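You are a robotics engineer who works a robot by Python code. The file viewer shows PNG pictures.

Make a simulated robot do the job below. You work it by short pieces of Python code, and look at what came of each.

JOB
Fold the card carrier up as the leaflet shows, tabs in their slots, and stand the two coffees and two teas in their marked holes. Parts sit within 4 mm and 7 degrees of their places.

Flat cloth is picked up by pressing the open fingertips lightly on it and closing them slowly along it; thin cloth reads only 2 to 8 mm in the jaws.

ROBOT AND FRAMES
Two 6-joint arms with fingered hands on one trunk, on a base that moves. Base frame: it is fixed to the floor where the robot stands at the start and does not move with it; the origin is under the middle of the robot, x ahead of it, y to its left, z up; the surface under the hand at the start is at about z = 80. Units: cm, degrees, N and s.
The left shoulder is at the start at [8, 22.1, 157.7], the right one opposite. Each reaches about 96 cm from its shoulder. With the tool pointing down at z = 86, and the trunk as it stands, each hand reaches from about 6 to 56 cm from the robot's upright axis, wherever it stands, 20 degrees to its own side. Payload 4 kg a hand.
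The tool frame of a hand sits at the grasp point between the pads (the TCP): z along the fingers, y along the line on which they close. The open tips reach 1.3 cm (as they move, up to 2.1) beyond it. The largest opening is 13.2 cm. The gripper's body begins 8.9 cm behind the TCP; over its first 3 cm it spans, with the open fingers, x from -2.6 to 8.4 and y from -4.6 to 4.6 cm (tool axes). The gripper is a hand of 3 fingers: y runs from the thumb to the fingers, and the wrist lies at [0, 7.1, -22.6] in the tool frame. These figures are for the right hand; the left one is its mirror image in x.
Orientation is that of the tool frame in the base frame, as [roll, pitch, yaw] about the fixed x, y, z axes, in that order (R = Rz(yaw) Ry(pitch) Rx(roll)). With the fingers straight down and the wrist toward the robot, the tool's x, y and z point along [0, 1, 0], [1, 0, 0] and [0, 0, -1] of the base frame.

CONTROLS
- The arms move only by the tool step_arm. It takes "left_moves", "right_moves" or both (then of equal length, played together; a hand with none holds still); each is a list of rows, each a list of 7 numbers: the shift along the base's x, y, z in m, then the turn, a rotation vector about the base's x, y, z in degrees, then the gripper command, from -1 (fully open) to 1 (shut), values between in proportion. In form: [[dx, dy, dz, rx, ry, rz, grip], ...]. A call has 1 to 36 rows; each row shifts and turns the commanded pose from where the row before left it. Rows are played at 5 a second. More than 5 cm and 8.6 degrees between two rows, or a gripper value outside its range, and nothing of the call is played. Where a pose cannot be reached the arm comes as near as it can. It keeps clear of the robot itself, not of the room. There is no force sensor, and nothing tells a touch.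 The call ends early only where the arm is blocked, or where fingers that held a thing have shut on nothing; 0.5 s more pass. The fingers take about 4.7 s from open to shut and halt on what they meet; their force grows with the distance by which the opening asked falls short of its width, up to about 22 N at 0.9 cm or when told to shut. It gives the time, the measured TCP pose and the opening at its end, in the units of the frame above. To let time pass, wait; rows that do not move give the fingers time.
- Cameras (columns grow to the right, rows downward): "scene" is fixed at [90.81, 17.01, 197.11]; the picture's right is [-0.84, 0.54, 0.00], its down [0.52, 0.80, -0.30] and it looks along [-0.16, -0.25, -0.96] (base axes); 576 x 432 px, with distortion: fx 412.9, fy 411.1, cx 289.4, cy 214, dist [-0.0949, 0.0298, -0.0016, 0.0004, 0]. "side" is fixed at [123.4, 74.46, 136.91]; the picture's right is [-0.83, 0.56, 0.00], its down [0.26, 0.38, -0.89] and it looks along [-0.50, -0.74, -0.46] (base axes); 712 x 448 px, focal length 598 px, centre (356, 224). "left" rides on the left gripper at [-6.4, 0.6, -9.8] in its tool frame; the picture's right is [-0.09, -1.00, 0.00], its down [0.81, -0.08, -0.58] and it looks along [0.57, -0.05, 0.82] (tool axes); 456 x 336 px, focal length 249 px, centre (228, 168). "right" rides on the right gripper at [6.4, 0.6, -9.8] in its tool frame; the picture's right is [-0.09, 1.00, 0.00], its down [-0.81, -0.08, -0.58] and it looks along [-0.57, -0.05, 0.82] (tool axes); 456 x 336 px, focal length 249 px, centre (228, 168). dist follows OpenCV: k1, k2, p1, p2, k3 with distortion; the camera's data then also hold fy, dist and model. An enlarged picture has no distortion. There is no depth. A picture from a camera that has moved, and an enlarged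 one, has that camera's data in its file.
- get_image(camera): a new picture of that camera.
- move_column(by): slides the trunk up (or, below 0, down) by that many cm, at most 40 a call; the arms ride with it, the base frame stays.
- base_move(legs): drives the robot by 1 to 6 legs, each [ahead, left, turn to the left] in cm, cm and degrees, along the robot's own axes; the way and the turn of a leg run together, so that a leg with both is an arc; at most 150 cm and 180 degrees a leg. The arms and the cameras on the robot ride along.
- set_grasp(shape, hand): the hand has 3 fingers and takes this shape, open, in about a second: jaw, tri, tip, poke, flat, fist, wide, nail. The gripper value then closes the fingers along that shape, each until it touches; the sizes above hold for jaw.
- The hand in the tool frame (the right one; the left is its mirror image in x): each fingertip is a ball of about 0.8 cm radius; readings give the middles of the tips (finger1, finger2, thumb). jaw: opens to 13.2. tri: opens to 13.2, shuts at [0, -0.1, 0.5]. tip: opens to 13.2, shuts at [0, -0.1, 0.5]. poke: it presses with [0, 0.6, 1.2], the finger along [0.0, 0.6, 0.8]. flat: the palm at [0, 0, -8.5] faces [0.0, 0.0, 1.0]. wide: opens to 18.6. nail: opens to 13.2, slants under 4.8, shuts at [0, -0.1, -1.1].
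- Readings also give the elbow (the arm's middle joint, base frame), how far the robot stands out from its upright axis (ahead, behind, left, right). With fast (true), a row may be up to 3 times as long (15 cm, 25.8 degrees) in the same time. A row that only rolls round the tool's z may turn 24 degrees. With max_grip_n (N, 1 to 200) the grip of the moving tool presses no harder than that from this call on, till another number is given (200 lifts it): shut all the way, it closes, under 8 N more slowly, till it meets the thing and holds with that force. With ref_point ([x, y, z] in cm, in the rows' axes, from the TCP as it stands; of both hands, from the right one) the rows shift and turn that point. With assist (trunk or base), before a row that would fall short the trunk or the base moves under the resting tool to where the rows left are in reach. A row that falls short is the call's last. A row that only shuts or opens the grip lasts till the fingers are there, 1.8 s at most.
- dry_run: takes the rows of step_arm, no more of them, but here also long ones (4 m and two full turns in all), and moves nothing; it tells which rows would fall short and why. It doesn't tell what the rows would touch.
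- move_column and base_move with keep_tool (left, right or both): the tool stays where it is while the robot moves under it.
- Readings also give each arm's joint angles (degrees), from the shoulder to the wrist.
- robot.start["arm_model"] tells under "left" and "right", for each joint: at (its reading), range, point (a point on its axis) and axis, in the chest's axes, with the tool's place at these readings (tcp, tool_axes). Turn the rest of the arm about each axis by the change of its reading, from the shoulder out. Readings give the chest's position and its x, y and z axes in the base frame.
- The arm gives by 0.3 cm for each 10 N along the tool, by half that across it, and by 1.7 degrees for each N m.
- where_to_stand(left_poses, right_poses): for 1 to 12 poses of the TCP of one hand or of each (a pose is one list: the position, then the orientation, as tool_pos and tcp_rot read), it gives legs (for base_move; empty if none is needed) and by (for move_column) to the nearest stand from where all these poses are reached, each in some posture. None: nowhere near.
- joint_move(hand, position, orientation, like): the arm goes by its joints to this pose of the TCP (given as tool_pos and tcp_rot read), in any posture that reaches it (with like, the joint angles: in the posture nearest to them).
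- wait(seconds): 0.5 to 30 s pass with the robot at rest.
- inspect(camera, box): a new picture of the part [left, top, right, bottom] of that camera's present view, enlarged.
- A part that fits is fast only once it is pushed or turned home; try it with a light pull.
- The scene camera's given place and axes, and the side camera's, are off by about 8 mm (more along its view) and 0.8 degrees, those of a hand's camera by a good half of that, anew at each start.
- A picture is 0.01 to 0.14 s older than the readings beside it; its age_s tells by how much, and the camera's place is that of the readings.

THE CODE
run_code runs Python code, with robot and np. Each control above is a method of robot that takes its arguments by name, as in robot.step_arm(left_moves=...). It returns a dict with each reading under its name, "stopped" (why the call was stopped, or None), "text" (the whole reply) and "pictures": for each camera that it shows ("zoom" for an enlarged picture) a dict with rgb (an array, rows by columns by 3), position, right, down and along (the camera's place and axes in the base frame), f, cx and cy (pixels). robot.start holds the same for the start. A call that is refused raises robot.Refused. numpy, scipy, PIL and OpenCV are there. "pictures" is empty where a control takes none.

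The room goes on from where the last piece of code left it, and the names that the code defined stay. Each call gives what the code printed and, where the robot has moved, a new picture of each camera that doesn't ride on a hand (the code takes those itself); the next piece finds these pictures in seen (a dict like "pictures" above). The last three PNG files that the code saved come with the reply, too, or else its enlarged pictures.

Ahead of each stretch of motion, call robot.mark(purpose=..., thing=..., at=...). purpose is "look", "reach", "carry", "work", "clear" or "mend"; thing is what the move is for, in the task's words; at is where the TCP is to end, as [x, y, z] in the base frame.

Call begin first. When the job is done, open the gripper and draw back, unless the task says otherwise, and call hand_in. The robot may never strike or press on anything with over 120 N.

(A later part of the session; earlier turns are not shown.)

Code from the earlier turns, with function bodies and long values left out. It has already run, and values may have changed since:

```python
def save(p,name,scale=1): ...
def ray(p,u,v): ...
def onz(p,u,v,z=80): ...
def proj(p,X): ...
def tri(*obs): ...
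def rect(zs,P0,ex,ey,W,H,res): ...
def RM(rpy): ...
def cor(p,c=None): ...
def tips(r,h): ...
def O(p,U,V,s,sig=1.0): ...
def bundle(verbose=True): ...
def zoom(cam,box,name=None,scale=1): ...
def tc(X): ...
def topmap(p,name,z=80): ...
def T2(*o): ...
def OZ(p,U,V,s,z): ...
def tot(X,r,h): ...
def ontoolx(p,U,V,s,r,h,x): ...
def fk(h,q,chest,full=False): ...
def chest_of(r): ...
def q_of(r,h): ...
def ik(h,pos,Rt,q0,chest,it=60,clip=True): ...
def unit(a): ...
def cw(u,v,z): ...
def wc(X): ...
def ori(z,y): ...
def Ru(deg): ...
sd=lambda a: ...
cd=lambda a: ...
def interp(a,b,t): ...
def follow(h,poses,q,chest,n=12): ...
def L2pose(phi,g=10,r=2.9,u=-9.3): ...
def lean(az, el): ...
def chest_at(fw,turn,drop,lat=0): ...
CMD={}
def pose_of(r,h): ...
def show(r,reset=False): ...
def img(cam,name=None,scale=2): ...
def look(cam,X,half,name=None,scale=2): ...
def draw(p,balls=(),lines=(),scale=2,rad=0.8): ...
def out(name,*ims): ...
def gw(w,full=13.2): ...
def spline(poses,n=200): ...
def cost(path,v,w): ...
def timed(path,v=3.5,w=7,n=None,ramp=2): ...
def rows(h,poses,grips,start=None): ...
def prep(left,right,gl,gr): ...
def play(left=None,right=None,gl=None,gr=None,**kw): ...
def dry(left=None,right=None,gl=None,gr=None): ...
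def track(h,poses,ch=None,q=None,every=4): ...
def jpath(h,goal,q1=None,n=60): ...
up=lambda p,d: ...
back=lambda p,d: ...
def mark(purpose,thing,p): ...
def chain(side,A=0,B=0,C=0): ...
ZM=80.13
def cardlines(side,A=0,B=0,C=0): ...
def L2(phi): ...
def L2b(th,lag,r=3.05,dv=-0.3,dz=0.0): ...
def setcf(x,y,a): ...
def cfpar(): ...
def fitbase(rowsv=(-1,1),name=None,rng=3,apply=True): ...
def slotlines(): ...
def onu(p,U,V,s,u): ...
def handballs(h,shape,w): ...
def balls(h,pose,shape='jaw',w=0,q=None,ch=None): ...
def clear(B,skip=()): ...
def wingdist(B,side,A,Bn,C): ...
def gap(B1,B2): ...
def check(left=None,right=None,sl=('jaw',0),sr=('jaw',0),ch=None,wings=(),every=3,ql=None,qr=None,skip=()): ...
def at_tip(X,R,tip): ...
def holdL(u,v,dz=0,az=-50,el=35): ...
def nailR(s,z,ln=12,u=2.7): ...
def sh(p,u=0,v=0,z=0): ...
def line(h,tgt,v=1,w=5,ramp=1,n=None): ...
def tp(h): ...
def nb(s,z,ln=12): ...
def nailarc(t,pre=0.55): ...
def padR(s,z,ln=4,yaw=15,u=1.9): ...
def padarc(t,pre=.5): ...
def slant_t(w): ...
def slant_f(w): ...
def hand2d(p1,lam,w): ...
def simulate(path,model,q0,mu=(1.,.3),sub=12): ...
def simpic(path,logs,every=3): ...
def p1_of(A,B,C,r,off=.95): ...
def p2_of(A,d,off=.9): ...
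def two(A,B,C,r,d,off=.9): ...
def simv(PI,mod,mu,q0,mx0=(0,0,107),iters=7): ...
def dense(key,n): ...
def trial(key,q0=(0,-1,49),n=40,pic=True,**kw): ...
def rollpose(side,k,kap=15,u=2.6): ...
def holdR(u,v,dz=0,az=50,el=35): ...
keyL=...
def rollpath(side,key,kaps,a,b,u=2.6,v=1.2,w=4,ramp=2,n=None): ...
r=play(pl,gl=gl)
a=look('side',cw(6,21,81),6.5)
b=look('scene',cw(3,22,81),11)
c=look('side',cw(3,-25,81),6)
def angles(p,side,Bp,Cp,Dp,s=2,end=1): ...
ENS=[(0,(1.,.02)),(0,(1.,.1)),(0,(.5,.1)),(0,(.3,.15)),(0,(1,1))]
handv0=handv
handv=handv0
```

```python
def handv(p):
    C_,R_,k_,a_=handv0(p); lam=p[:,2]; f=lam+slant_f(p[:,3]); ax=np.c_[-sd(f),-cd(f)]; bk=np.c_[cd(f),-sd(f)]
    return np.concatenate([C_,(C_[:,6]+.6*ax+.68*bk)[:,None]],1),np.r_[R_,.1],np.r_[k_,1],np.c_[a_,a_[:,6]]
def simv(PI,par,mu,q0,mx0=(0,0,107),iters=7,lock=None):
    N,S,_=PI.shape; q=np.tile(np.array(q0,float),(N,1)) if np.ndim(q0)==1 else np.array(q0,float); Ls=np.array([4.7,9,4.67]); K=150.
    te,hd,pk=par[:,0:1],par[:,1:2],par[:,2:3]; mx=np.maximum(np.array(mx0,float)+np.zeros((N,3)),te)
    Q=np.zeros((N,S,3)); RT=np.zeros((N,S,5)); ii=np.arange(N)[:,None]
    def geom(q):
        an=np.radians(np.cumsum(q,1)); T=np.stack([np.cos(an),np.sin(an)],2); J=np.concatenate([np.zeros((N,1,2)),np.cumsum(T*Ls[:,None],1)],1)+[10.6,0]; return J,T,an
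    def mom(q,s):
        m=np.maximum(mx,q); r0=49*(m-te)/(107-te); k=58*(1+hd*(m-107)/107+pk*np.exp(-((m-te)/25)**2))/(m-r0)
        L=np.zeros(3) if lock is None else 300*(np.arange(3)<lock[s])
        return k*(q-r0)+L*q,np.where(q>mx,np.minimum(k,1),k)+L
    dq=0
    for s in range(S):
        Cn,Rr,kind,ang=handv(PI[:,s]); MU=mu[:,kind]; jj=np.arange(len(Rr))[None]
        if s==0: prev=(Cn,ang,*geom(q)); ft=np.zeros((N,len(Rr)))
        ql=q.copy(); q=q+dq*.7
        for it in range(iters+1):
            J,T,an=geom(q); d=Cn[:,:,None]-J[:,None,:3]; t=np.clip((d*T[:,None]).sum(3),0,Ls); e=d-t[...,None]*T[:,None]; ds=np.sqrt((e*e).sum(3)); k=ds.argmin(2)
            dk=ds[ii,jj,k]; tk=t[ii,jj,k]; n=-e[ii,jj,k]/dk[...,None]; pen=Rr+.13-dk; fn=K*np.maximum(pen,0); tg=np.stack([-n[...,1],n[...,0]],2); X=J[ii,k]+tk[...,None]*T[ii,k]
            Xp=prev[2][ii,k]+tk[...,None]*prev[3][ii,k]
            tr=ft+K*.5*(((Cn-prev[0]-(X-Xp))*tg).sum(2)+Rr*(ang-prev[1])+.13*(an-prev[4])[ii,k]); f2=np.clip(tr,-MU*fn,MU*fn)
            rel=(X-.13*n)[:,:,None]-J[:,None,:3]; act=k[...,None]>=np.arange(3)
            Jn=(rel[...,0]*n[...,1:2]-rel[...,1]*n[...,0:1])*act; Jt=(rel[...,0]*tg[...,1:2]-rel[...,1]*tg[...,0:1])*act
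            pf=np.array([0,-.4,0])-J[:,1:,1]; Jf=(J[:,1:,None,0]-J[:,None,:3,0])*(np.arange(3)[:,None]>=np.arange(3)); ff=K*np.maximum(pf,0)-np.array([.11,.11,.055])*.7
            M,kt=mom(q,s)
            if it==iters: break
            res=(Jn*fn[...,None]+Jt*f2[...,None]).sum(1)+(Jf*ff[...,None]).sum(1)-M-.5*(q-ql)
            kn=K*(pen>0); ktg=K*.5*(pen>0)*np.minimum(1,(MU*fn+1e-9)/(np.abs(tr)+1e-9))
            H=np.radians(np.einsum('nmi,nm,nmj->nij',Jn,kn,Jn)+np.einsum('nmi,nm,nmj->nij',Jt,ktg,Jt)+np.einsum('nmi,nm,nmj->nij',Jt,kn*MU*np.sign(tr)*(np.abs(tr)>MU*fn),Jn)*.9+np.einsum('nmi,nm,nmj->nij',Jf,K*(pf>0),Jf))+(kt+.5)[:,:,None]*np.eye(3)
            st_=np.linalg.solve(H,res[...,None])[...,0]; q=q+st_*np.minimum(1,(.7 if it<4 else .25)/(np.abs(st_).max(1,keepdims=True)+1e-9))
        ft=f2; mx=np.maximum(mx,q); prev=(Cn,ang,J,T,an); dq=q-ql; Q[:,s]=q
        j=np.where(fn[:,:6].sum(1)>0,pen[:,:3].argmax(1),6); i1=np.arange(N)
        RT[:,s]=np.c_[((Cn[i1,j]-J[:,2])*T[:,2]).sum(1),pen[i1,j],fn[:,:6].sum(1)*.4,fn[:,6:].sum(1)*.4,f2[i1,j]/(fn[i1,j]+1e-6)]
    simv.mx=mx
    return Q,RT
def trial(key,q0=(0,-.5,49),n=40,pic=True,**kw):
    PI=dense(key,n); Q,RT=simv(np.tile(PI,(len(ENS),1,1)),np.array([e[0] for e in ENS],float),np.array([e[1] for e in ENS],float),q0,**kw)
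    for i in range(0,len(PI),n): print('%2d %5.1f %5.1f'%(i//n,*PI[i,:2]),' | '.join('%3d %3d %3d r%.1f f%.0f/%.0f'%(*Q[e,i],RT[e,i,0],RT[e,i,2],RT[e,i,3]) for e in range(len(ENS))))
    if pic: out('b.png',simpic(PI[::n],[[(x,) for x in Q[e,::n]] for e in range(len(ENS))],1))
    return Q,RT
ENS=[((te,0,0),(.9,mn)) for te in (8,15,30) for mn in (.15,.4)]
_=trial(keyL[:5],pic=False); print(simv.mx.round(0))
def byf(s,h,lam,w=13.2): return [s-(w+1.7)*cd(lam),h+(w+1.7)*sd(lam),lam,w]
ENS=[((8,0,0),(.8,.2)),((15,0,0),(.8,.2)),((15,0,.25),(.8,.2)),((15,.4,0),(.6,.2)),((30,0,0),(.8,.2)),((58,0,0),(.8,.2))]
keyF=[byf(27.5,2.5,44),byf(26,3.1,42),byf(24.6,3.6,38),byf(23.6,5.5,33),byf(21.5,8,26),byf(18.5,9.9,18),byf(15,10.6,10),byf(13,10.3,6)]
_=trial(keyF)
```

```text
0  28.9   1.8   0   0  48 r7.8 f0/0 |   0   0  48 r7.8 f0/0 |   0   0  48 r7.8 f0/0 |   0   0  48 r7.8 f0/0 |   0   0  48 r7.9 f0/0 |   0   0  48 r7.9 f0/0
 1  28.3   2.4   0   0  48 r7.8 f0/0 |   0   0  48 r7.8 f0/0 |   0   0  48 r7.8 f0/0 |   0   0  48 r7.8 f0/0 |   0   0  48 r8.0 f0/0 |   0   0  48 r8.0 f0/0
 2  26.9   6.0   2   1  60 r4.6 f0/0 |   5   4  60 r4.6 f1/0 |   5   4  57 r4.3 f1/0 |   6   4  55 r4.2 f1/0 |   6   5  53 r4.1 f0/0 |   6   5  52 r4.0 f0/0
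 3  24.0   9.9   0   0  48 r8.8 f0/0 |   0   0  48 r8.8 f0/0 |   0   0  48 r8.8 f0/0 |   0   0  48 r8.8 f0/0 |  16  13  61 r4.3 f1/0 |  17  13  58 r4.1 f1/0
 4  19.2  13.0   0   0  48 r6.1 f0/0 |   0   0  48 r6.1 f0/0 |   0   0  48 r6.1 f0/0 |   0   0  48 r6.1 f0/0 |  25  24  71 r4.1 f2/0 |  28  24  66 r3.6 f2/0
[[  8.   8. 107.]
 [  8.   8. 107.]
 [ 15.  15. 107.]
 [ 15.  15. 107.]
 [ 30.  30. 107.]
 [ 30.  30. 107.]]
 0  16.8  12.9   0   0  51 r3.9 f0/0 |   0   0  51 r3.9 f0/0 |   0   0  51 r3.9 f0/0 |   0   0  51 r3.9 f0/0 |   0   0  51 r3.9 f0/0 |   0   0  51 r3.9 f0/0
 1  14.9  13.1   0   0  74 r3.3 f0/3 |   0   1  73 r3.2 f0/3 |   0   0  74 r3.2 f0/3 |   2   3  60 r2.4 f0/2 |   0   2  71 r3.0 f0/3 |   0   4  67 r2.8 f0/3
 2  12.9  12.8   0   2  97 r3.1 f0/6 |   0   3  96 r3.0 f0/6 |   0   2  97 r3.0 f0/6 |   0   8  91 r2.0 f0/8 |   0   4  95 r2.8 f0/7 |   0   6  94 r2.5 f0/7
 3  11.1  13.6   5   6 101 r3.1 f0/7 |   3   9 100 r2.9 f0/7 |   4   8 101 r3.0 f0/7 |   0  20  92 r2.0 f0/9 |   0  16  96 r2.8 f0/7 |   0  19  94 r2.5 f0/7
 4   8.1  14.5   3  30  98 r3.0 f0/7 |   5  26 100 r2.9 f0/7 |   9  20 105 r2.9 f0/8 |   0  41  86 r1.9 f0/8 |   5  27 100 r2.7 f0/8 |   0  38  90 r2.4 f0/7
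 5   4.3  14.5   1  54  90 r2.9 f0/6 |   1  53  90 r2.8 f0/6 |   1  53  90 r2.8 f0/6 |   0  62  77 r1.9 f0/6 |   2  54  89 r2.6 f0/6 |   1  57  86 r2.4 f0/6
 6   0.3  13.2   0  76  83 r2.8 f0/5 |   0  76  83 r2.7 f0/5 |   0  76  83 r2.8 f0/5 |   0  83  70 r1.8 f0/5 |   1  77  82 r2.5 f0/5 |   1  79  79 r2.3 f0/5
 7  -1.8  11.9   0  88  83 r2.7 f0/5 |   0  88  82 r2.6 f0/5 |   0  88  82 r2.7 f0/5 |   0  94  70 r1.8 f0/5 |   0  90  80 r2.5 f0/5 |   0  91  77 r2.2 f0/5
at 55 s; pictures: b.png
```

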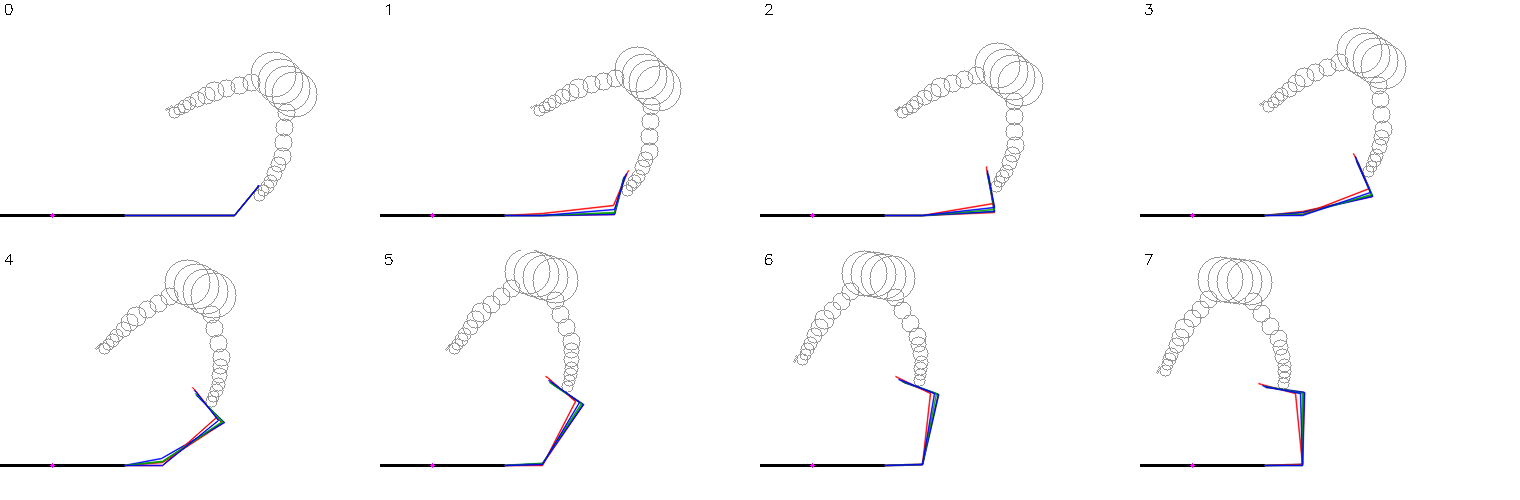

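```python
keyF=[byf(27.15,3.0,44.6),byf(26,3.3,43),byf(24.9,4.0,41),byf(24.0,6.0,38),byf(22.1,8.8,35),byf(19.0,11.3,31),byf(15,12.8,27),byf(10.5,13.0,22)]
ENS=[((5,0,0),(.6,.15)),((15,0,0),(.6,.15)),((15,0,.25),(.9,.15)),((8,.4,0),(.6,.15)),((15,.3,0),(1,.3)),((30,0,0),(.8,.2))]
Q,RT=trial(keyF,q0=(1,1,53),pic=False); print(RT[:,::40,4].round(2)); mx1=simv.mx.copy(); te=np.array([e[0][0] for e in ENS])[:,None]; r0=49*(mx1-te)/(107-te); print(r0.round(0))
kF=[19,19,19,18,18,17,16,15]
check([rollpose(1,k,kp) for k,kp in zip(keyF,kF)],sl=('jaw',13.2),every=1)
```

```text
0  16.5  13.5   1   0  53 r3.7 f0/1 |   1   1  53 r3.6 f0/1 |   1   1  53 r3.7 f0/1 |   1   1  53 r3.7 f0/1 |   0   1  53 r3.7 f0/1 |   0   1  53 r3.7 f0/1
 1  15.1  13.5   0   0  74 r3.3 f0/3 |   1   2  68 r2.8 f0/3 |   0   1  74 r3.4 f0/3 |   1   2  69 r3.0 f0/3 |   0   1  74 r3.4 f0/3 |   0   2  72 r3.2 f0/3
 2  13.7  13.8   1   2  90 r3.2 f0/5 |   1   5  86 r2.6 f0/6 |   0   3  90 r3.2 f0/5 |   1   4  87 r2.7 f0/6 |   0   4  89 r3.2 f0/5 |   0   5  88 r3.0 f0/5
 3  12.3  15.2   8   4  92 r3.1 f0/6 |   6  10  87 r2.6 f0/6 |   5   8  91 r3.2 f0/5 |   4  12  87 r2.7 f0/6 |   4  10  90 r3.1 f0/5 |   2  13  87 r3.0 f0/5
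 4   9.9  17.3  13  18  89 r3.0 f0/5 |  11  24  82 r2.5 f0/5 |  14  15  91 r3.1 f0/5 |   5  33  75 r2.6 f0/4 |   9  24  85 r3.0 f0/5 |  11  21  86 r2.9 f0/5
 5   6.2  19.0  12  43  74 r2.9 f0/3 |  12  46  68 r2.4 f0/3 |  10  45  72 r3.0 f0/3 |  10  49  64 r2.6 f0/2 |  10  45  72 r3.0 f0/3 |  18  35  82 r2.7 f0/5
 6   1.7  19.6  14  62  66 r3.5 f0/2 |  14  62  66 r3.5 f0/2 |  12  64  63 r3.6 f0/2 |  21  59  62 r2.4 f0/2 |  18  60  63 r2.9 f0/2 |  22  56  69 r2.6 f0/3
 7  -3.3  18.6   4  29  48 r5.9 f0/0 |   0  26  48 r5.4 f0/0 |   0  28  48 r5.7 f0/0 |  35  68  60 r2.2 f0/2 |  32  69  61 r2.7 f0/2 |  28  70  62 r3.2 f0/2
[[ 0.12  0.48  0.11 -0.16 -0.15 -0.17 -0.6   0.  ]
 [ 0.6   0.52  0.17  0.02 -0.09 -0.22 -0.6   0.  ]
 [ 0.59  0.56  0.19 -0.01 -0.28 -0.27 -0.9   0.  ]
 [ 0.6   0.51  0.17  0.04  0.07 -0.15 -0.28 -0.44]
 [ 0.73  0.59  0.24  0.08 -0.01 -0.06 -0.39 -0.55]
 [ 0.8   0.59  0.26  0.13  0.01 -0.11 -0.23 -0.8 ]]
[[ 5. 30. 49.]
 [ 0. 27. 49.]
 [ 0. 30. 49.]
 [14. 30. 49.]
 [ 9. 29. 49.]
 [ 0. 26. 49.]]
0 l [ 2.5 22.1 88.6] q[ 12  13  73  86 -91  72] e0.0 sencha 13.6 low 82.0 |  gap 22.4
1 l [ 2.5 20.8 88.7] q[ 10  12  75  85 -89  74] e0.0 sencha 13.2 low 82.3 |  gap 21.1
2 l [ 2.5 19.6 89.3] q[  8  11  78  83 -87  76] e0.0 sencha 13.1 low 83.0 |  gap 20.0
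3 l [ 2.5 18.4 91. ] q[  6  11  83  79 -86  81] e0.0 sencha 13.9 low 85.0 |  gap 19.5
4 l [ 2.5 16.2 93.5] q[  2  10  90  75 -84  87] e0.0 sencha 14.0 low 87.7 |  gap 17.5
5 l [ 2.5 12.8 95.6] q[ -3  11  94  70 -82  94] e0.0 sencha 12.9 low 90.2 |  gap 14.4
6 l [ 2.5  8.6 96.6] q[-10  13  96  63 -80 100] e0.0 sencha 12.1 low 91.7 |  gap 10.5
7 l [ 2.5  3.8 96.2] q[-18  16  94  55 -77 105] e0.0 sencha 11.7 low 92.0 |  gap 6.0
max dq 8
at 55 s; pictures: none, as the robot has not moved
```

```python
pl,gl=rollpath(1,keyF,kF,0,4,v=1.0)
mark('mend','card carrier, left side',pl[-1])
r=play(pl,[sh(CMD['right'],z=-.15),sh(CMD['right'],z=-.25)],gl=gl); tp('left'); fitbase(rng=1)
a=look('side',cw(6,18,85),8); out('a.png',draw(a,tips(r,'left'),cardlines(1,11,22,85)))
b=img('left'); out('b.png',draw(b,tips(r,'left'),(),3))
```

```text
t 57.8 stopped None chest [6.8, 2.54, 140.74] robot [6.77, 2.47, 19.8]
left uvz [ 2.48 16.32 93.6 ] err [-0.    0.08  0.13] rot [0.3  0.32 0.01] w 13.08 q [  2.1  10.1  91.   74.9 -84.5  87.9] tips [[-1.16, 7.35, 0.55], [1.2, 7.46, 0.55], [-0.03, -7.45, 0.42]]
right uvz [ 2.07 -5.3  82.38] err [0.07 0.15 0.54] rot [ 0.24 -0.49  0.12] w 0.0 q [  17.     9.4   71.5   60.6 -103.     6.5] tips [[1.14, 0.25, 0.52], [-1.19, 0.23, 0.24], [0.03, -0.51, 0.31]]
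left [array([ 3.73, 22.27, 89.27]), array([ 1.48, 21.95, 88.62]), array([ 2.66,  9.98, 97.52])]
base [62.08 10.76 16.27] change [ 0.01 -0.05 -0.05] score -0.95
at 58 s; pictures: scene, side, a.png, b.png
```

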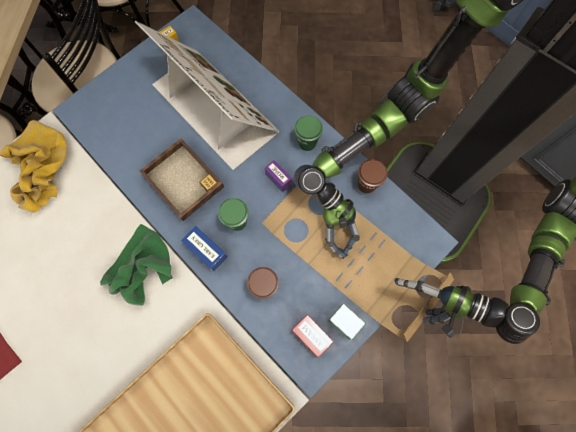

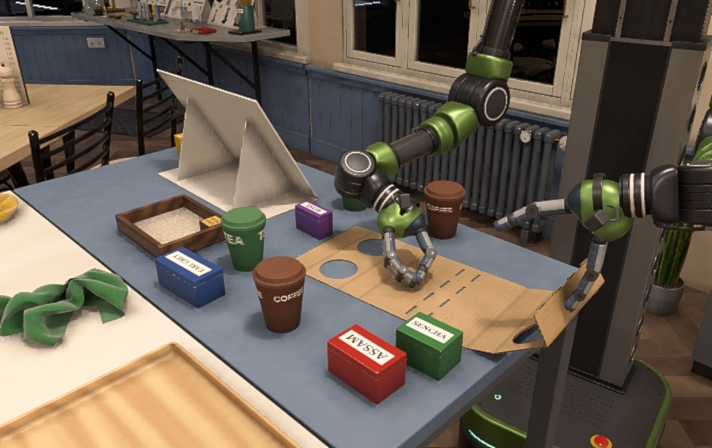

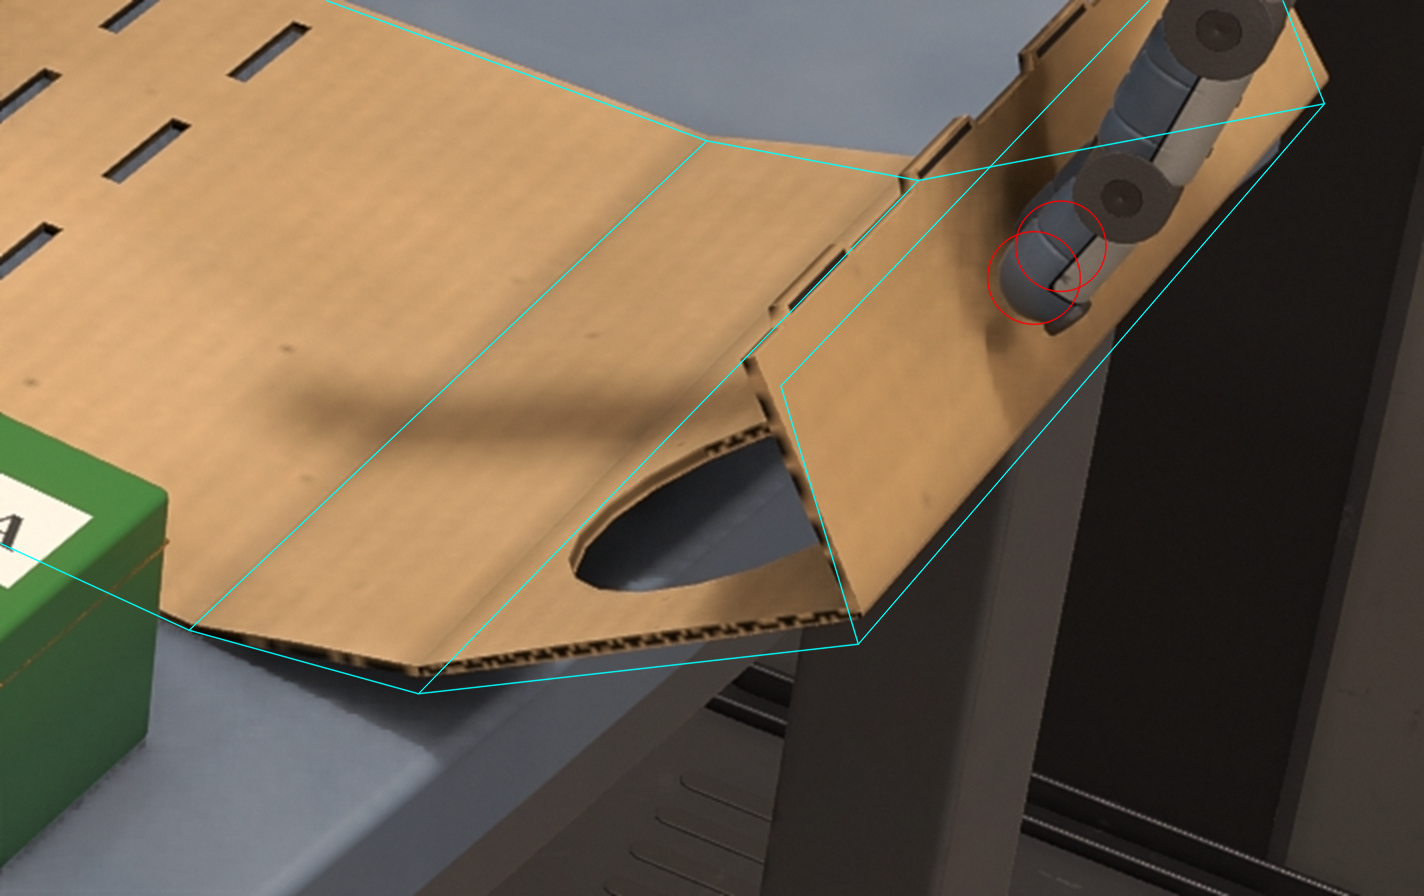

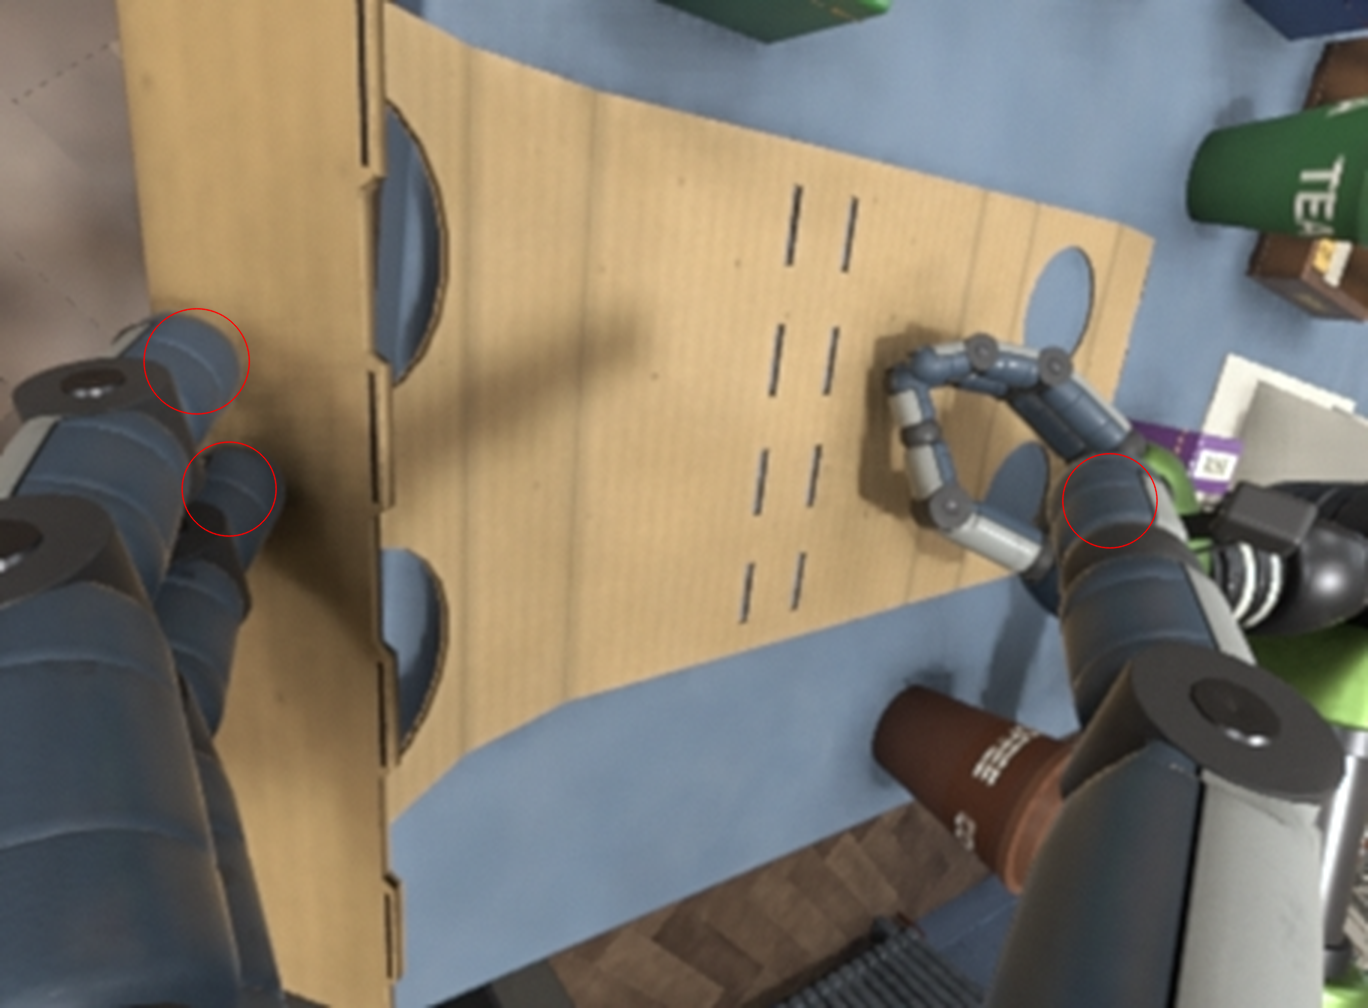

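```python
angles(a,1,(418,670),(858,612),(749,358))
q=(16,17.5,91); c=chain(1,*q); f=sum(q); X=np.array([21.95,88.62-ZM])-c[2]; print('r',X@[cd(f),sd(f)],'off',X@[sd(f),-cd(f)])
kk=np.array(keyF[:5]); kk[:,0]-=.18; kk[:,1]-=.3
ENS=[((te,hd,0),(mu,.2)) for te in (3,6,10,15,25,40,58) for hd in (0,.2,.4,.6) for mu in (.6,1.1)]
PI=dense(kk,40); Q,RT=simv(np.tile(PI,(len(ENS),1,1)),np.array([e[0] for e in ENS],float),np.array([e[1] for e in ENS],float),(1.2,1,53))
for e,qq,rt in zip(ENS,Q[:,-1],RT[:,-1]): print(e,qq.round(0),rt.round(1))
```

```text
[array([15.16, 81.51]), array([22.68, 86.53]), array([20.06, 90.18])] len [4.77 9.04 4.49] abs [ 16.82  33.74 125.69] rel [16.82 16.91 91.95]
r 2.216524095343553 off 0.7068707564750544
((3, 0, 0), (0.6, 0.2)) [ 7. 28. 87.] [ 2.7  0.1  0.   5.6 -0.1]
((3, 0, 0), (1.1, 0.2)) [ 7. 28. 87.] [ 2.6  0.1  0.   5.7 -0.1]
((3, 0.2, 0), (0.6, 0.2)) [ 2. 36. 80.] [ 2.7  0.1  0.   4.6 -0. ]
((3, 0.2, 0), (1.1, 0.2)) [ 2. 36. 80.] [ 2.7  0.1  0.   4.6 -0. ]
((3, 0.4, 0), (0.6, 0.2)) [ 1. 37. 79.] [2.7 0.1 0.  4.5 0.1]
((3, 0.4, 0), (1.1, 0.2)) [ 1. 37. 79.] [2.7 0.1 0.  4.5 0.1]
((3, 0.6, 0), (0.6, 0.2)) [ 1. 38. 77.] [2.6 0.1 0.  4.3 0.1]
((3, 0.6, 0), (1.1, 0.2)) [ 1. 38. 78.] [2.7 0.1 0.  4.4 0.1]
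((6, 0, 0), (0.6, 0.2)) [ 4. 33. 83.] [ 2.6  0.1  0.   5.  -0.1]
((6, 0, 0), (1.1, 0.2)) [ 4. 33. 83.] [ 2.7  0.1  0.   5.  -0.1]
((6, 0.2, 0), (0.6, 0.2)) [ 3. 35. 81.] [ 2.6  0.1  0.   4.9 -0. ]
((6, 0.2, 0), (1.1, 0.2)) [ 3. 34. 82.] [ 2.7  0.1  0.   4.9 -0. ]
((6, 0.4, 0), (0.6, 0.2)) [ 2. 37. 78.] [2.4 0.1 0.  4.8 0.1]
((6, 0.4, 0), (1.1, 0.2)) [ 2. 35. 81.] [2.7 0.1 0.  4.7 0. ]
((6, 0.6, 0), (0.6, 0.2)) [ 2. 40. 74.] [2.2 0.1 0.  4.4 0.2]
((6, 0.6, 0), (1.1, 0.2)) [ 1. 37. 79.] [2.7 0.1 0.  4.5 0.1]
((10, 0, 0), (0.6, 0.2)) [ 6. 32. 83.] [ 2.4  0.1  0.   5.7 -0.1]
((10, 0, 0), (1.1, 0.2)) [ 6. 29. 86.] [ 2.6  0.1  0.   5.5 -0.1]
((10, 0.2, 0), (0.6, 0.2)) [ 5. 34. 80.] [2.3 0.1 0.  5.4 0. ]
((10, 0.2, 0), (1.1, 0.2)) [ 5. 31. 84.] [ 2.6  0.1  0.   5.3 -0. ]
((10, 0.4, 0), (0.6, 0.2)) [ 4. 37. 76.] [2.1 0.1 0.  5.1 0.1]
((10, 0.4, 0), (1.1, 0.2)) [ 4. 33. 82.] [2.6 0.1 0.  5.  0. ]
((10, 0.6, 0), (0.6, 0.2)) [ 3. 40. 70.] [1.8 0.1 0.  4.5 0.2]
((10, 0.6, 0), (1.1, 0.2)) [ 2. 36. 79.] [2.7 0.1 0.  4.6 0.1]
((15, 0, 0), (0.6, 0.2)) [ 8. 30. 84.] [ 2.1  0.1  0.   6.5 -0.1]
((15, 0, 0), (1.1, 0.2)) [ 9. 25. 90.] [ 2.6  0.1  0.   6.1 -0.1]
((15, 0.2, 0), (0.6, 0.2)) [ 6. 34. 79.] [2.  0.1 0.  6.  0. ]
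((15, 0.2, 0), (1.1, 0.2)) [ 7. 28. 87.] [ 2.6  0.1  0.   5.8 -0. ]
((15, 0.4, 0), (0.6, 0.2)) [ 5. 38. 73.] [1.8 0.1 0.  5.4 0.1]
((15, 0.4, 0), (1.1, 0.2)) [ 5. 32. 84.] [2.6 0.1 0.  5.3 0. ]
((15, 0.6, 0), (0.6, 0.2)) [ 5. 41. 66.] [1.5 0.1 0.  4.6 0.2]
((15, 0.6, 0), (1.1, 0.2)) [ 2. 36. 80.] [2.6 0.1 0.  4.7 0.1]
((25, 0, 0), (0.6, 0.2)) [10. 30. 82.] [ 1.7  0.1  0.   7.9 -0. ]
((25, 0, 0), (1.1, 0.2)) [11. 22. 92.] [ 2.6  0.1  0.   6.5 -0.1]
((25, 0.2, 0), (0.6, 0.2)) [ 8. 35. 74.] [1.5 0.1 0.  6.8 0.1]
((25, 0.2, 0), (1.1, 0.2)) [10. 24. 90.] [ 2.6  0.1  0.   6.3 -0.1]
((25, 0.4, 0), (0.6, 0.2)) [ 7. 38. 67.] [1.3 0.1 0.  5.7 0.2]
((25, 0.4, 0), (1.1, 0.2)) [ 6. 29. 86.] [2.6 0.1 0.  5.6 0. ]
((25, 0.6, 0), (0.6, 0.2)) [ 8. 39. 60.] [0.9 0.1 0.  4.7 0.3]
((25, 0.6, 0), (1.1, 0.2)) [ 2. 35. 80.] [2.6 0.1 0.  4.8 0.1]
((40, 0, 0), (0.6, 0.2)) [ 9. 36. 69.] [1.1 0.1 0.  7.4 0.2]
((40, 0, 0), (1.1, 0.2)) [ 7. 28. 87.] [2.6 0.1 0.  5.8 0. ]
((40, 0.2, 0), (0.6, 0.2)) [10. 37. 64.] [0.9 0.1 0.  6.6 0.2]
((40, 0.2, 0), (1.1, 0.2)) [ 6. 31. 85.] [2.6 0.1 0.  5.5 0.1]
((40, 0.4, 0), (0.6, 0.2)) [11. 36. 58.] [0.7 0.1 0.  5.6 0.3]
((40, 0.4, 0), (1.1, 0.2)) [ 4. 33. 82.] [2.6 0.1 0.  5.1 0.1]
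((40, 0.6, 0), (0.6, 0.2)) [22. 25. 49.] [-0.1  0.   0.   2.6  0.5]
((40, 0.6, 0), (1.1, 0.2)) [ 2. 37. 79.] [2.6 0.1 0.  4.6 0.2]
((58, 0, 0), (0.6, 0.2)) [13. 35. 55.] [0.5 0.1 0.  4.9 0.4]
((58, 0, 0), (1.1, 0.2)) [ 3. 35. 81.] [2.6 0.1 0.  4.9 0.1]
((58, 0.2, 0), (0.6, 0.2)) [22. 25. 49.] [-0.1  0.   0.   2.6  0.5]
((58, 0.2, 0), (1.1, 0.2)) [ 2. 37. 79.] [2.6 0.1 0.  4.6 0.2]
((58, 0.4, 0), (0.6, 0.2)) [22. 25. 49.] [-0.1  0.   0.   2.3  0.5]
((58, 0.4, 0), (1.1, 0.2)) [ 0. 38. 77.] [2.7 0.1 0.  4.3 0.2]
((58, 0.6, 0), (0.6, 0.2)) [22. 26. 49.] [-0.1  0.   0.   2.1  0.5]
((58, 0.6, 0), (1.1, 0.2)) [-0. 39. 77.] [2.7 0.1 0.  4.1 0.2]
at 58 s; pictures: none, as the robot has not moved
```

```python
def fing(side,s,h,lam,kap=18,u=1.45,w=13.2,x=None):
    R=Ru(-side*lam)@ori([sd(kap),0,-cd(kap)],[0,side,0])
    return at_tip(cw(u,side*s,ZM+h),R,[1.2*side if x is None else x,w/2+.82,.5])
print(p1_of(16.8,16.9,92,2.0,.8),wc(CMD['left'][0]+CMD['left'][1]@[1.2,7.42,.5])-[0,0,ZM])
a_=p1_of(15,28,91,1.9,.8); b_=p1_of(16,40,85,1.85,.8); print(a_,b_)
pl=timed(spline([CMD['left'],fing(1,*a_,33),fing(1,*b_,30)]),v=.9,w=4,ramp=1)
r=play(pl); tp('left'); fitbase(rng=.6)
a=look('side',cw(6,16,86),8); out('a.png',draw(a,tips(r,'left'),cardlines(1,16,40,85)))
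```

```text
[22.07  8.44] [ 1.48 21.89  8.39]
[20.98  9.28] [19.22 10.54]
t 59.6 stopped None chest [6.83, 2.52, 140.74] robot [6.77, 2.47, 19.8]
left uvz [ 2.46 13.34 95.17] err [0.02 0.13 0.05] rot [0.32 0.18 0.2 ] w 13.08 q [ -3.5  10.2  96.1  68.1 -81.9  94. ] tips [[-1.16, 7.35, 0.55], [1.26, 7.34, 0.62], [-0.03, -7.45, 0.42]]
right uvz [ 2.09 -5.27 82.37] err [0.09 0.13 0.53] rot [ 0.32 -0.71  0.05] w 0.0 q [  17.     9.4   71.5   60.6 -103.     6.5] tips [[1.21, 0.21, 0.42], [-1.19, 0.23, 0.24], [0.06, -0.73, 0.28]]
left [array([ 3.7 , 19.65, 91.38]), array([ 1.42, 19.23, 90.69]), array([ 2.65,  6.68, 98.52])]
base [62.07 10.75 16.28] change [-0.01 -0.01  0.01] score -0.96
at 60 s; pictures: scene, side, a.png
```

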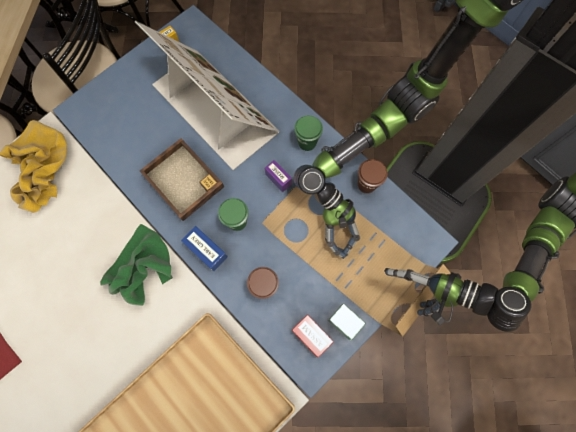

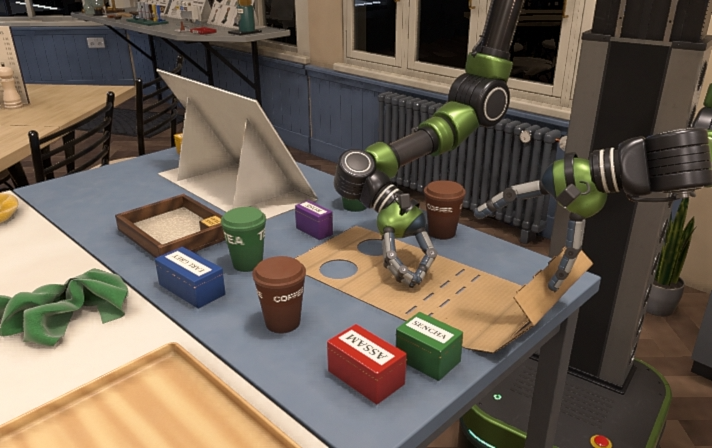

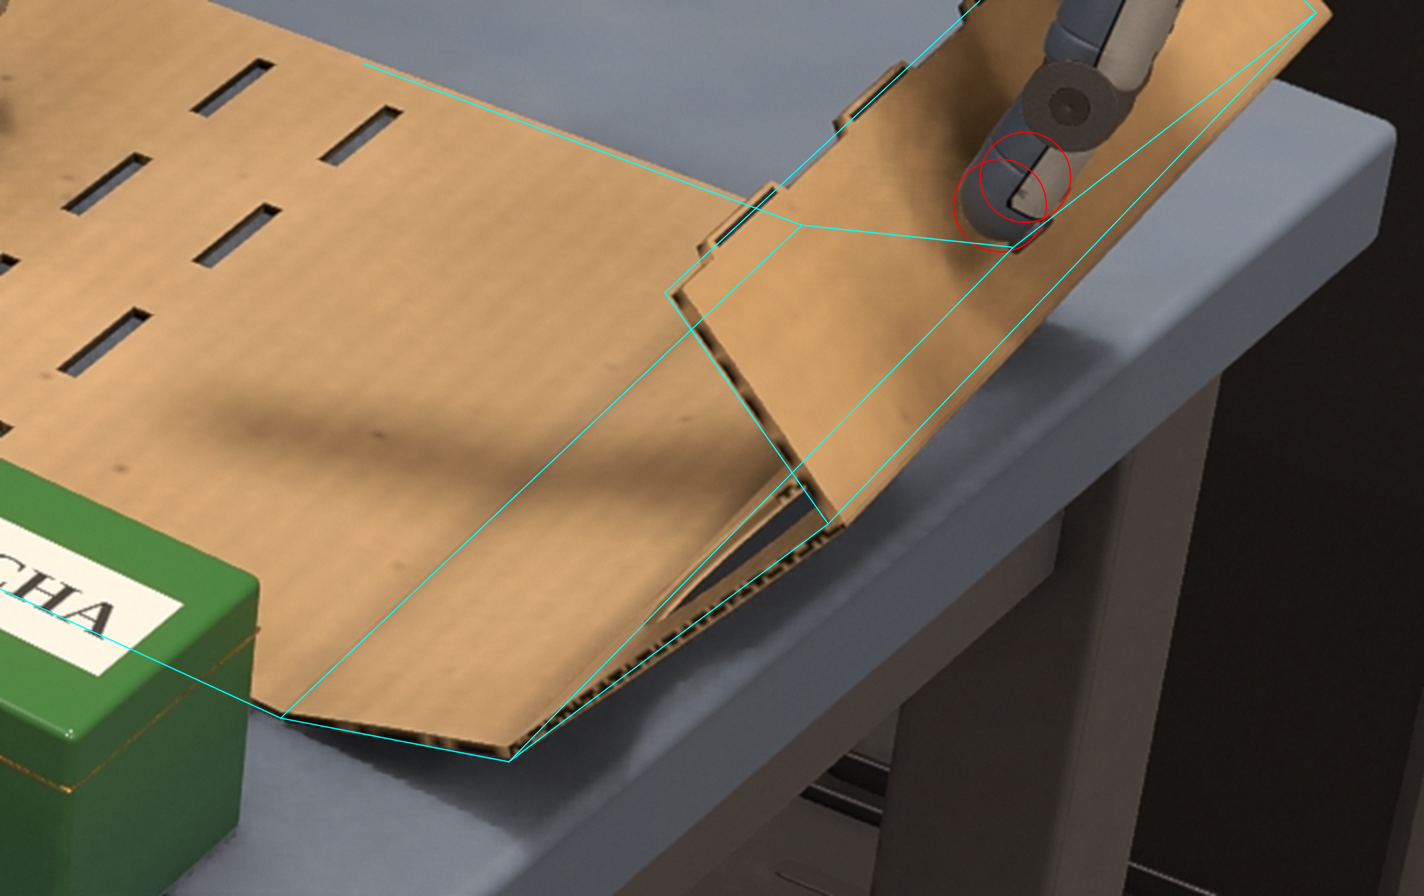

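```python
def angles(p,side,Bp,Cp,Dp,s=2,end=1,tip=None):
    X=[np.array([0,side*10.6,ZM])]+[onu(p,*q,s,end*u) for q,u in ((Bp,10.8),(Cp,10.8),(Dp,10.35))]
    d=np.diff([[side*x[1],x[2]] for x in X],axis=0); an=np.degrees(np.unwrap(np.arctan2(d[:,1],d[:,0]))); q=np.diff(np.r_[0,an])
    print([x[1:] for x in X[1:]],'len',np.linalg.norm(d,axis=1),'abs',an,'rel',q)
    if tip is not None:
        t=wc(tip); f=an[2]; e=np.array([side*(t[1]-X[2][1]),t[2]-X[2][2]]); r_=e@[cd(f),sd(f)]; print('r',round(r_,2),'off',round(e@[sd(f),-cd(f)],2))
        for m in (0,.1,.2,.3,.4,.5): MB=r_+9*cd(q[2])+9*m*sd(q[2]); print('  mu',m,'B/C %.2f A/C %.2f'%(MB/r_,(MB+4.7*cd(q[1]+q[2])+4.7*m*sd(q[1]+q[2]))/r_),end=';')
    return q
q=angles(a,1,(510,752),(842,527),(675,293),tip=tips(r,'left')[1])
```

```text
[array([15.13, 81.63]), array([20.4 , 88.92]), array([16.84, 91.77])] len [4.77 9.   4.56] abs [ 18.29  54.15 141.3 ] rel [18.29 35.86 87.15]
r 2.01 off 0.66
  mu 0 B/C 1.22 A/C -0.05;  mu 0.1 B/C 1.67 A/C 0.59;  mu 0.2 B/C 2.12 A/C 1.24;  mu 0.3 B/C 2.57 A/C 1.88;  mu 0.4 B/C 3.01 A/C 2.52;  mu 0.5 B/C 3.46 A/C 3.17;
at 60 s; pictures: none, as the robot has not moved
```

```python
ks=[((15,55,87,1.85),24),((11,72,87,1.72),19),((9,84,87,1.62),15)]
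pl=timed(spline([CMD['left']]+[fing(1,*p1_of(*k,.72),lam,kap=19) for k,lam in ks]),v=1.0,w=4,ramp=1)
check(pl,sl=('jaw',13.2),every=8)
mark('work','card carrier, left hole panel',pl[-1])
r=play(pl); tp('left'); fitbase(rng=.6,apply=False)
a=look('side',cw(6,13,86),8); out('a.png',draw(a,tips(r,'left'),cardlines(1,9,84,87)))
```

```text
0 l [ 2.4 12.8 95.1] q[ -4  11  95  67 -81  94] e0.0 sencha 12.9 low 90.0 |  gap 14.0
8 l [ 2.4  6.2 93.3] q[-18  13  95  48 -75 101] e0.0 sencha 10.8 low 89.8 |  gap 6.5
max dq 3
t 62.0 stopped None chest [6.69, 2.27, 140.79] robot [6.77, 2.47, 19.8]
left uvz [ 2.48  6.38 93.55] err [0.06 0.17 0.22] rot [0.65 0.49 0.05] w 13.06 q [-18.3  12.9  96.1  47.2 -76.  102.5] tips [[-1.16, 7.35, 0.55], [1.19, 7.32, 0.46], [-0.03, -7.45, 0.42]]
right uvz [ 2.1  -5.27 82.37] err [0.1  0.12 0.53] rot [ 0.39 -0.62  0.22] w 0.0 q [  17.     9.4   71.5   60.7 -102.9    6.4] tips [[1.21, 0.21, 0.42], [-1.19, 0.23, 0.24], [0.06, -0.73, 0.28]]
left [array([ 3.74, 13.47, 91.58]), array([ 1.48, 13.27, 90.95]), array([ 2.67, -0.93, 95.02])]
base [62.07 10.74 16.29] change [ 0.   -0.01  0.01] score -0.84
at 62 s; pictures: scene, side, a.png
```

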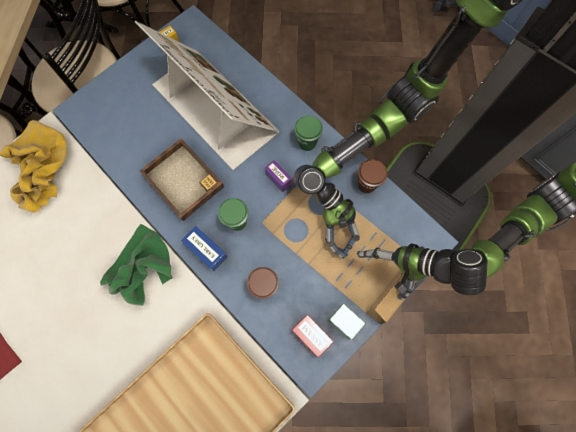

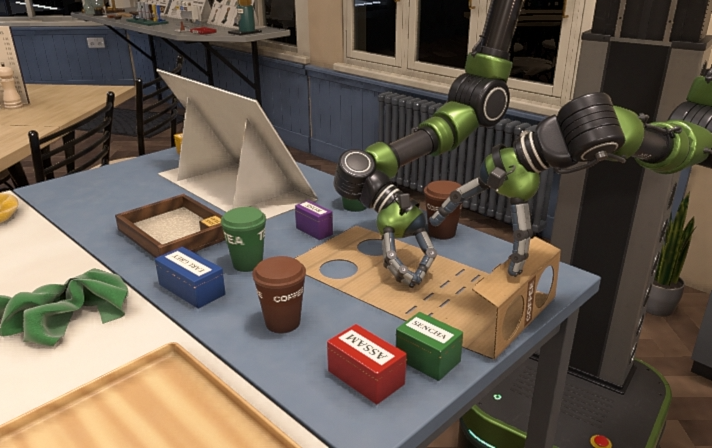

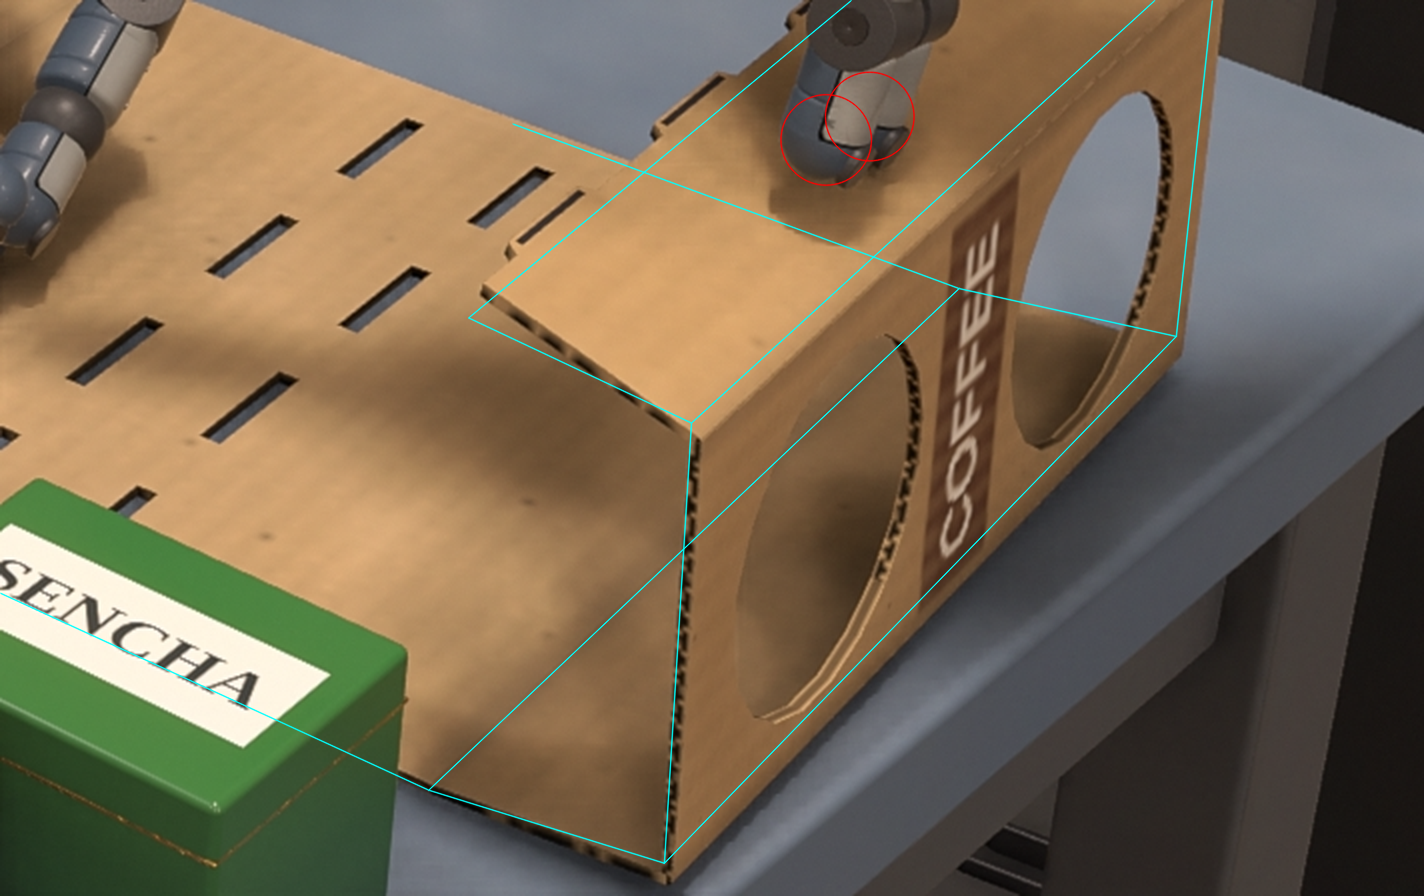

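```python
q=angles(a,1,(668,877),(696,437),(486,291),tip=tips(r,'left')[1]); print()
q0=(4,38,49); c=chain(1,*q0); print(c)
def deckpt(A,B,d,off=.9):
    c=chain(1,A,B,0); f=A+B; return c[1]+d*np.array([cd(f),sd(f)])+off*np.array([sd(f),-cd(f)])
seq=[fing(1,*p1_of(5,65,58,1.9,.85),20,19),fing(1,*p1_of(4,45,50,2.1,.9),30,20),fing(1,*p1_of(*q0,1.5,2.2),45,22,u=.5),fing(1,*deckpt(4,38,8.5,2.3),62,26,u=-.8),fing(1,*deckpt(4,38,5,1.6),72,30,u=-.8),fing(1,*deckpt(4,38,2.8,1.0),75,30,u=-.8),
  fing(1,*deckpt(25,58,2.3),75,30,u=-.8),fing(1,*deckpt(55,58,1.9),65,25,u=-.8)]
check(seq,sl=('jaw',13.2),every=1,wings=[(1,*q0)])
```

```text
[array([15.35, 80.6 ]), array([14.89, 89.61]), array([10.56, 90.5 ])] len [4.77 9.02 4.42] abs [  5.64  92.92 168.32] rel [ 5.64 87.28 75.4 ]
r 1.86 off 0.98
  mu 0 B/C 2.22 A/C -0.19;  mu 0.1 B/C 2.68 A/C 0.35;  mu 0.2 B/C 3.15 A/C 0.89;  mu 0.3 B/C 3.62 A/C 1.44;  mu 0.4 B/C 4.09 A/C 1.98;  mu 0.5 B/C 4.55 A/C 2.52;
[[10.6   0.  ]
 [15.29  0.33]
 [21.98  6.35]
 [21.9  10.85]
 [21.89 11.15]]
0 l [ 2.4 11.2 94.4] q[-10  11  97  56 -80  97] e0.0 sencha 12.5 low 90.2 w1 2.8 |  gap 11.6
1 l [ 2.4 15.8 93.9] q[  0  10  94  70 -82  89] e0.0 sencha 14.2 low 88.7 w1 -0.8 |  gap 16.7
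2 l [ 1.4 19.5 93.9] q[  9   8  87  87 -86  80] e0.0 sencha 16.4 low 87.2 w1 1.3 |  gap 21.6
3 l [ 0.1 20.5 91.4] q[ 13   7  74 104 -89  68] e0.0 sencha 16.5 low 83.7 w1 1.4 |  gap 24.0
4 l [-0.  18.8 90. ] q[ 11   7  64 116 -89  59] e0.0 sencha 14.7 low 81.8 w1 0.7 |  gap 23.1
5 l [-0.  17.1 89. ] q[  8   8  59 120 -89  55] e0.0 sencha 13.5 low 80.8 w1 0.1 |  gap 21.1
6 l [-0.  15.1 91.7] q[  5   5  67 120 -84  59] e0.0 sencha 12.6 low 83.5 w1 -1.1 |  gap 19.3
7 l [ 0.1 11.1 93.2] q[  0   4  78 109 -77  67] e0.0 sencha 11.7 low 85.3 w1 1.5 |  gap 15.7
max dq 18
at 62 s; pictures: none, as the robot has not moved
```

```python
seq[2]=fing(1,*p1_of(*q0,1.2,2.7),47,22,u=.3)
pl=timed(spline([CMD['left']]+seq[:3]),v=1.8,w=5,ramp=1)
mark('reach','card carrier, left hole panel',seq[5])
r=play(pl); tp('left'); fitbase(rng=.6)
a=look('side',cw(6,16,85),8); out('a.png',draw(a,tips(r,'left'),cardlines(1,*q0)))
```

```text
t 65.8 stopped None chest [6.69, 2.48, 140.74] robot [6.77, 2.47, 19.8]
left uvz [ 1.31 20.1  93.63] err [ 0.09 -0.17 -0.15] rot [0.06 0.33 0.1 ] w 13.12 q [ 10.3   7.2  87.4  88.9 -87.1  80.1] tips [[-1.16, 7.35, 0.55], [1.15, 7.38, 0.53], [-0.03, -7.45, 0.42]]
right uvz [ 2.09 -5.27 82.37] err [0.09 0.12 0.53] rot [ 0.32 -0.71  0.05] w 0.0 q [  17.     9.4   71.5   60.7 -103.     6.5] tips [[1.21, 0.21, 0.42], [-1.19, 0.23, 0.24], [0.06, -0.73, 0.28]]
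left [array([ 2.56, 25.06, 88.2 ]), array([ 0.4 , 24.46, 87.61]), array([ 1.54, 14.74, 98.81])]
base [62.06 10.75 16.28] change [-0.01 -0.   -0.  ] score -0.96
at 66 s; pictures: scene, side, a.png
```

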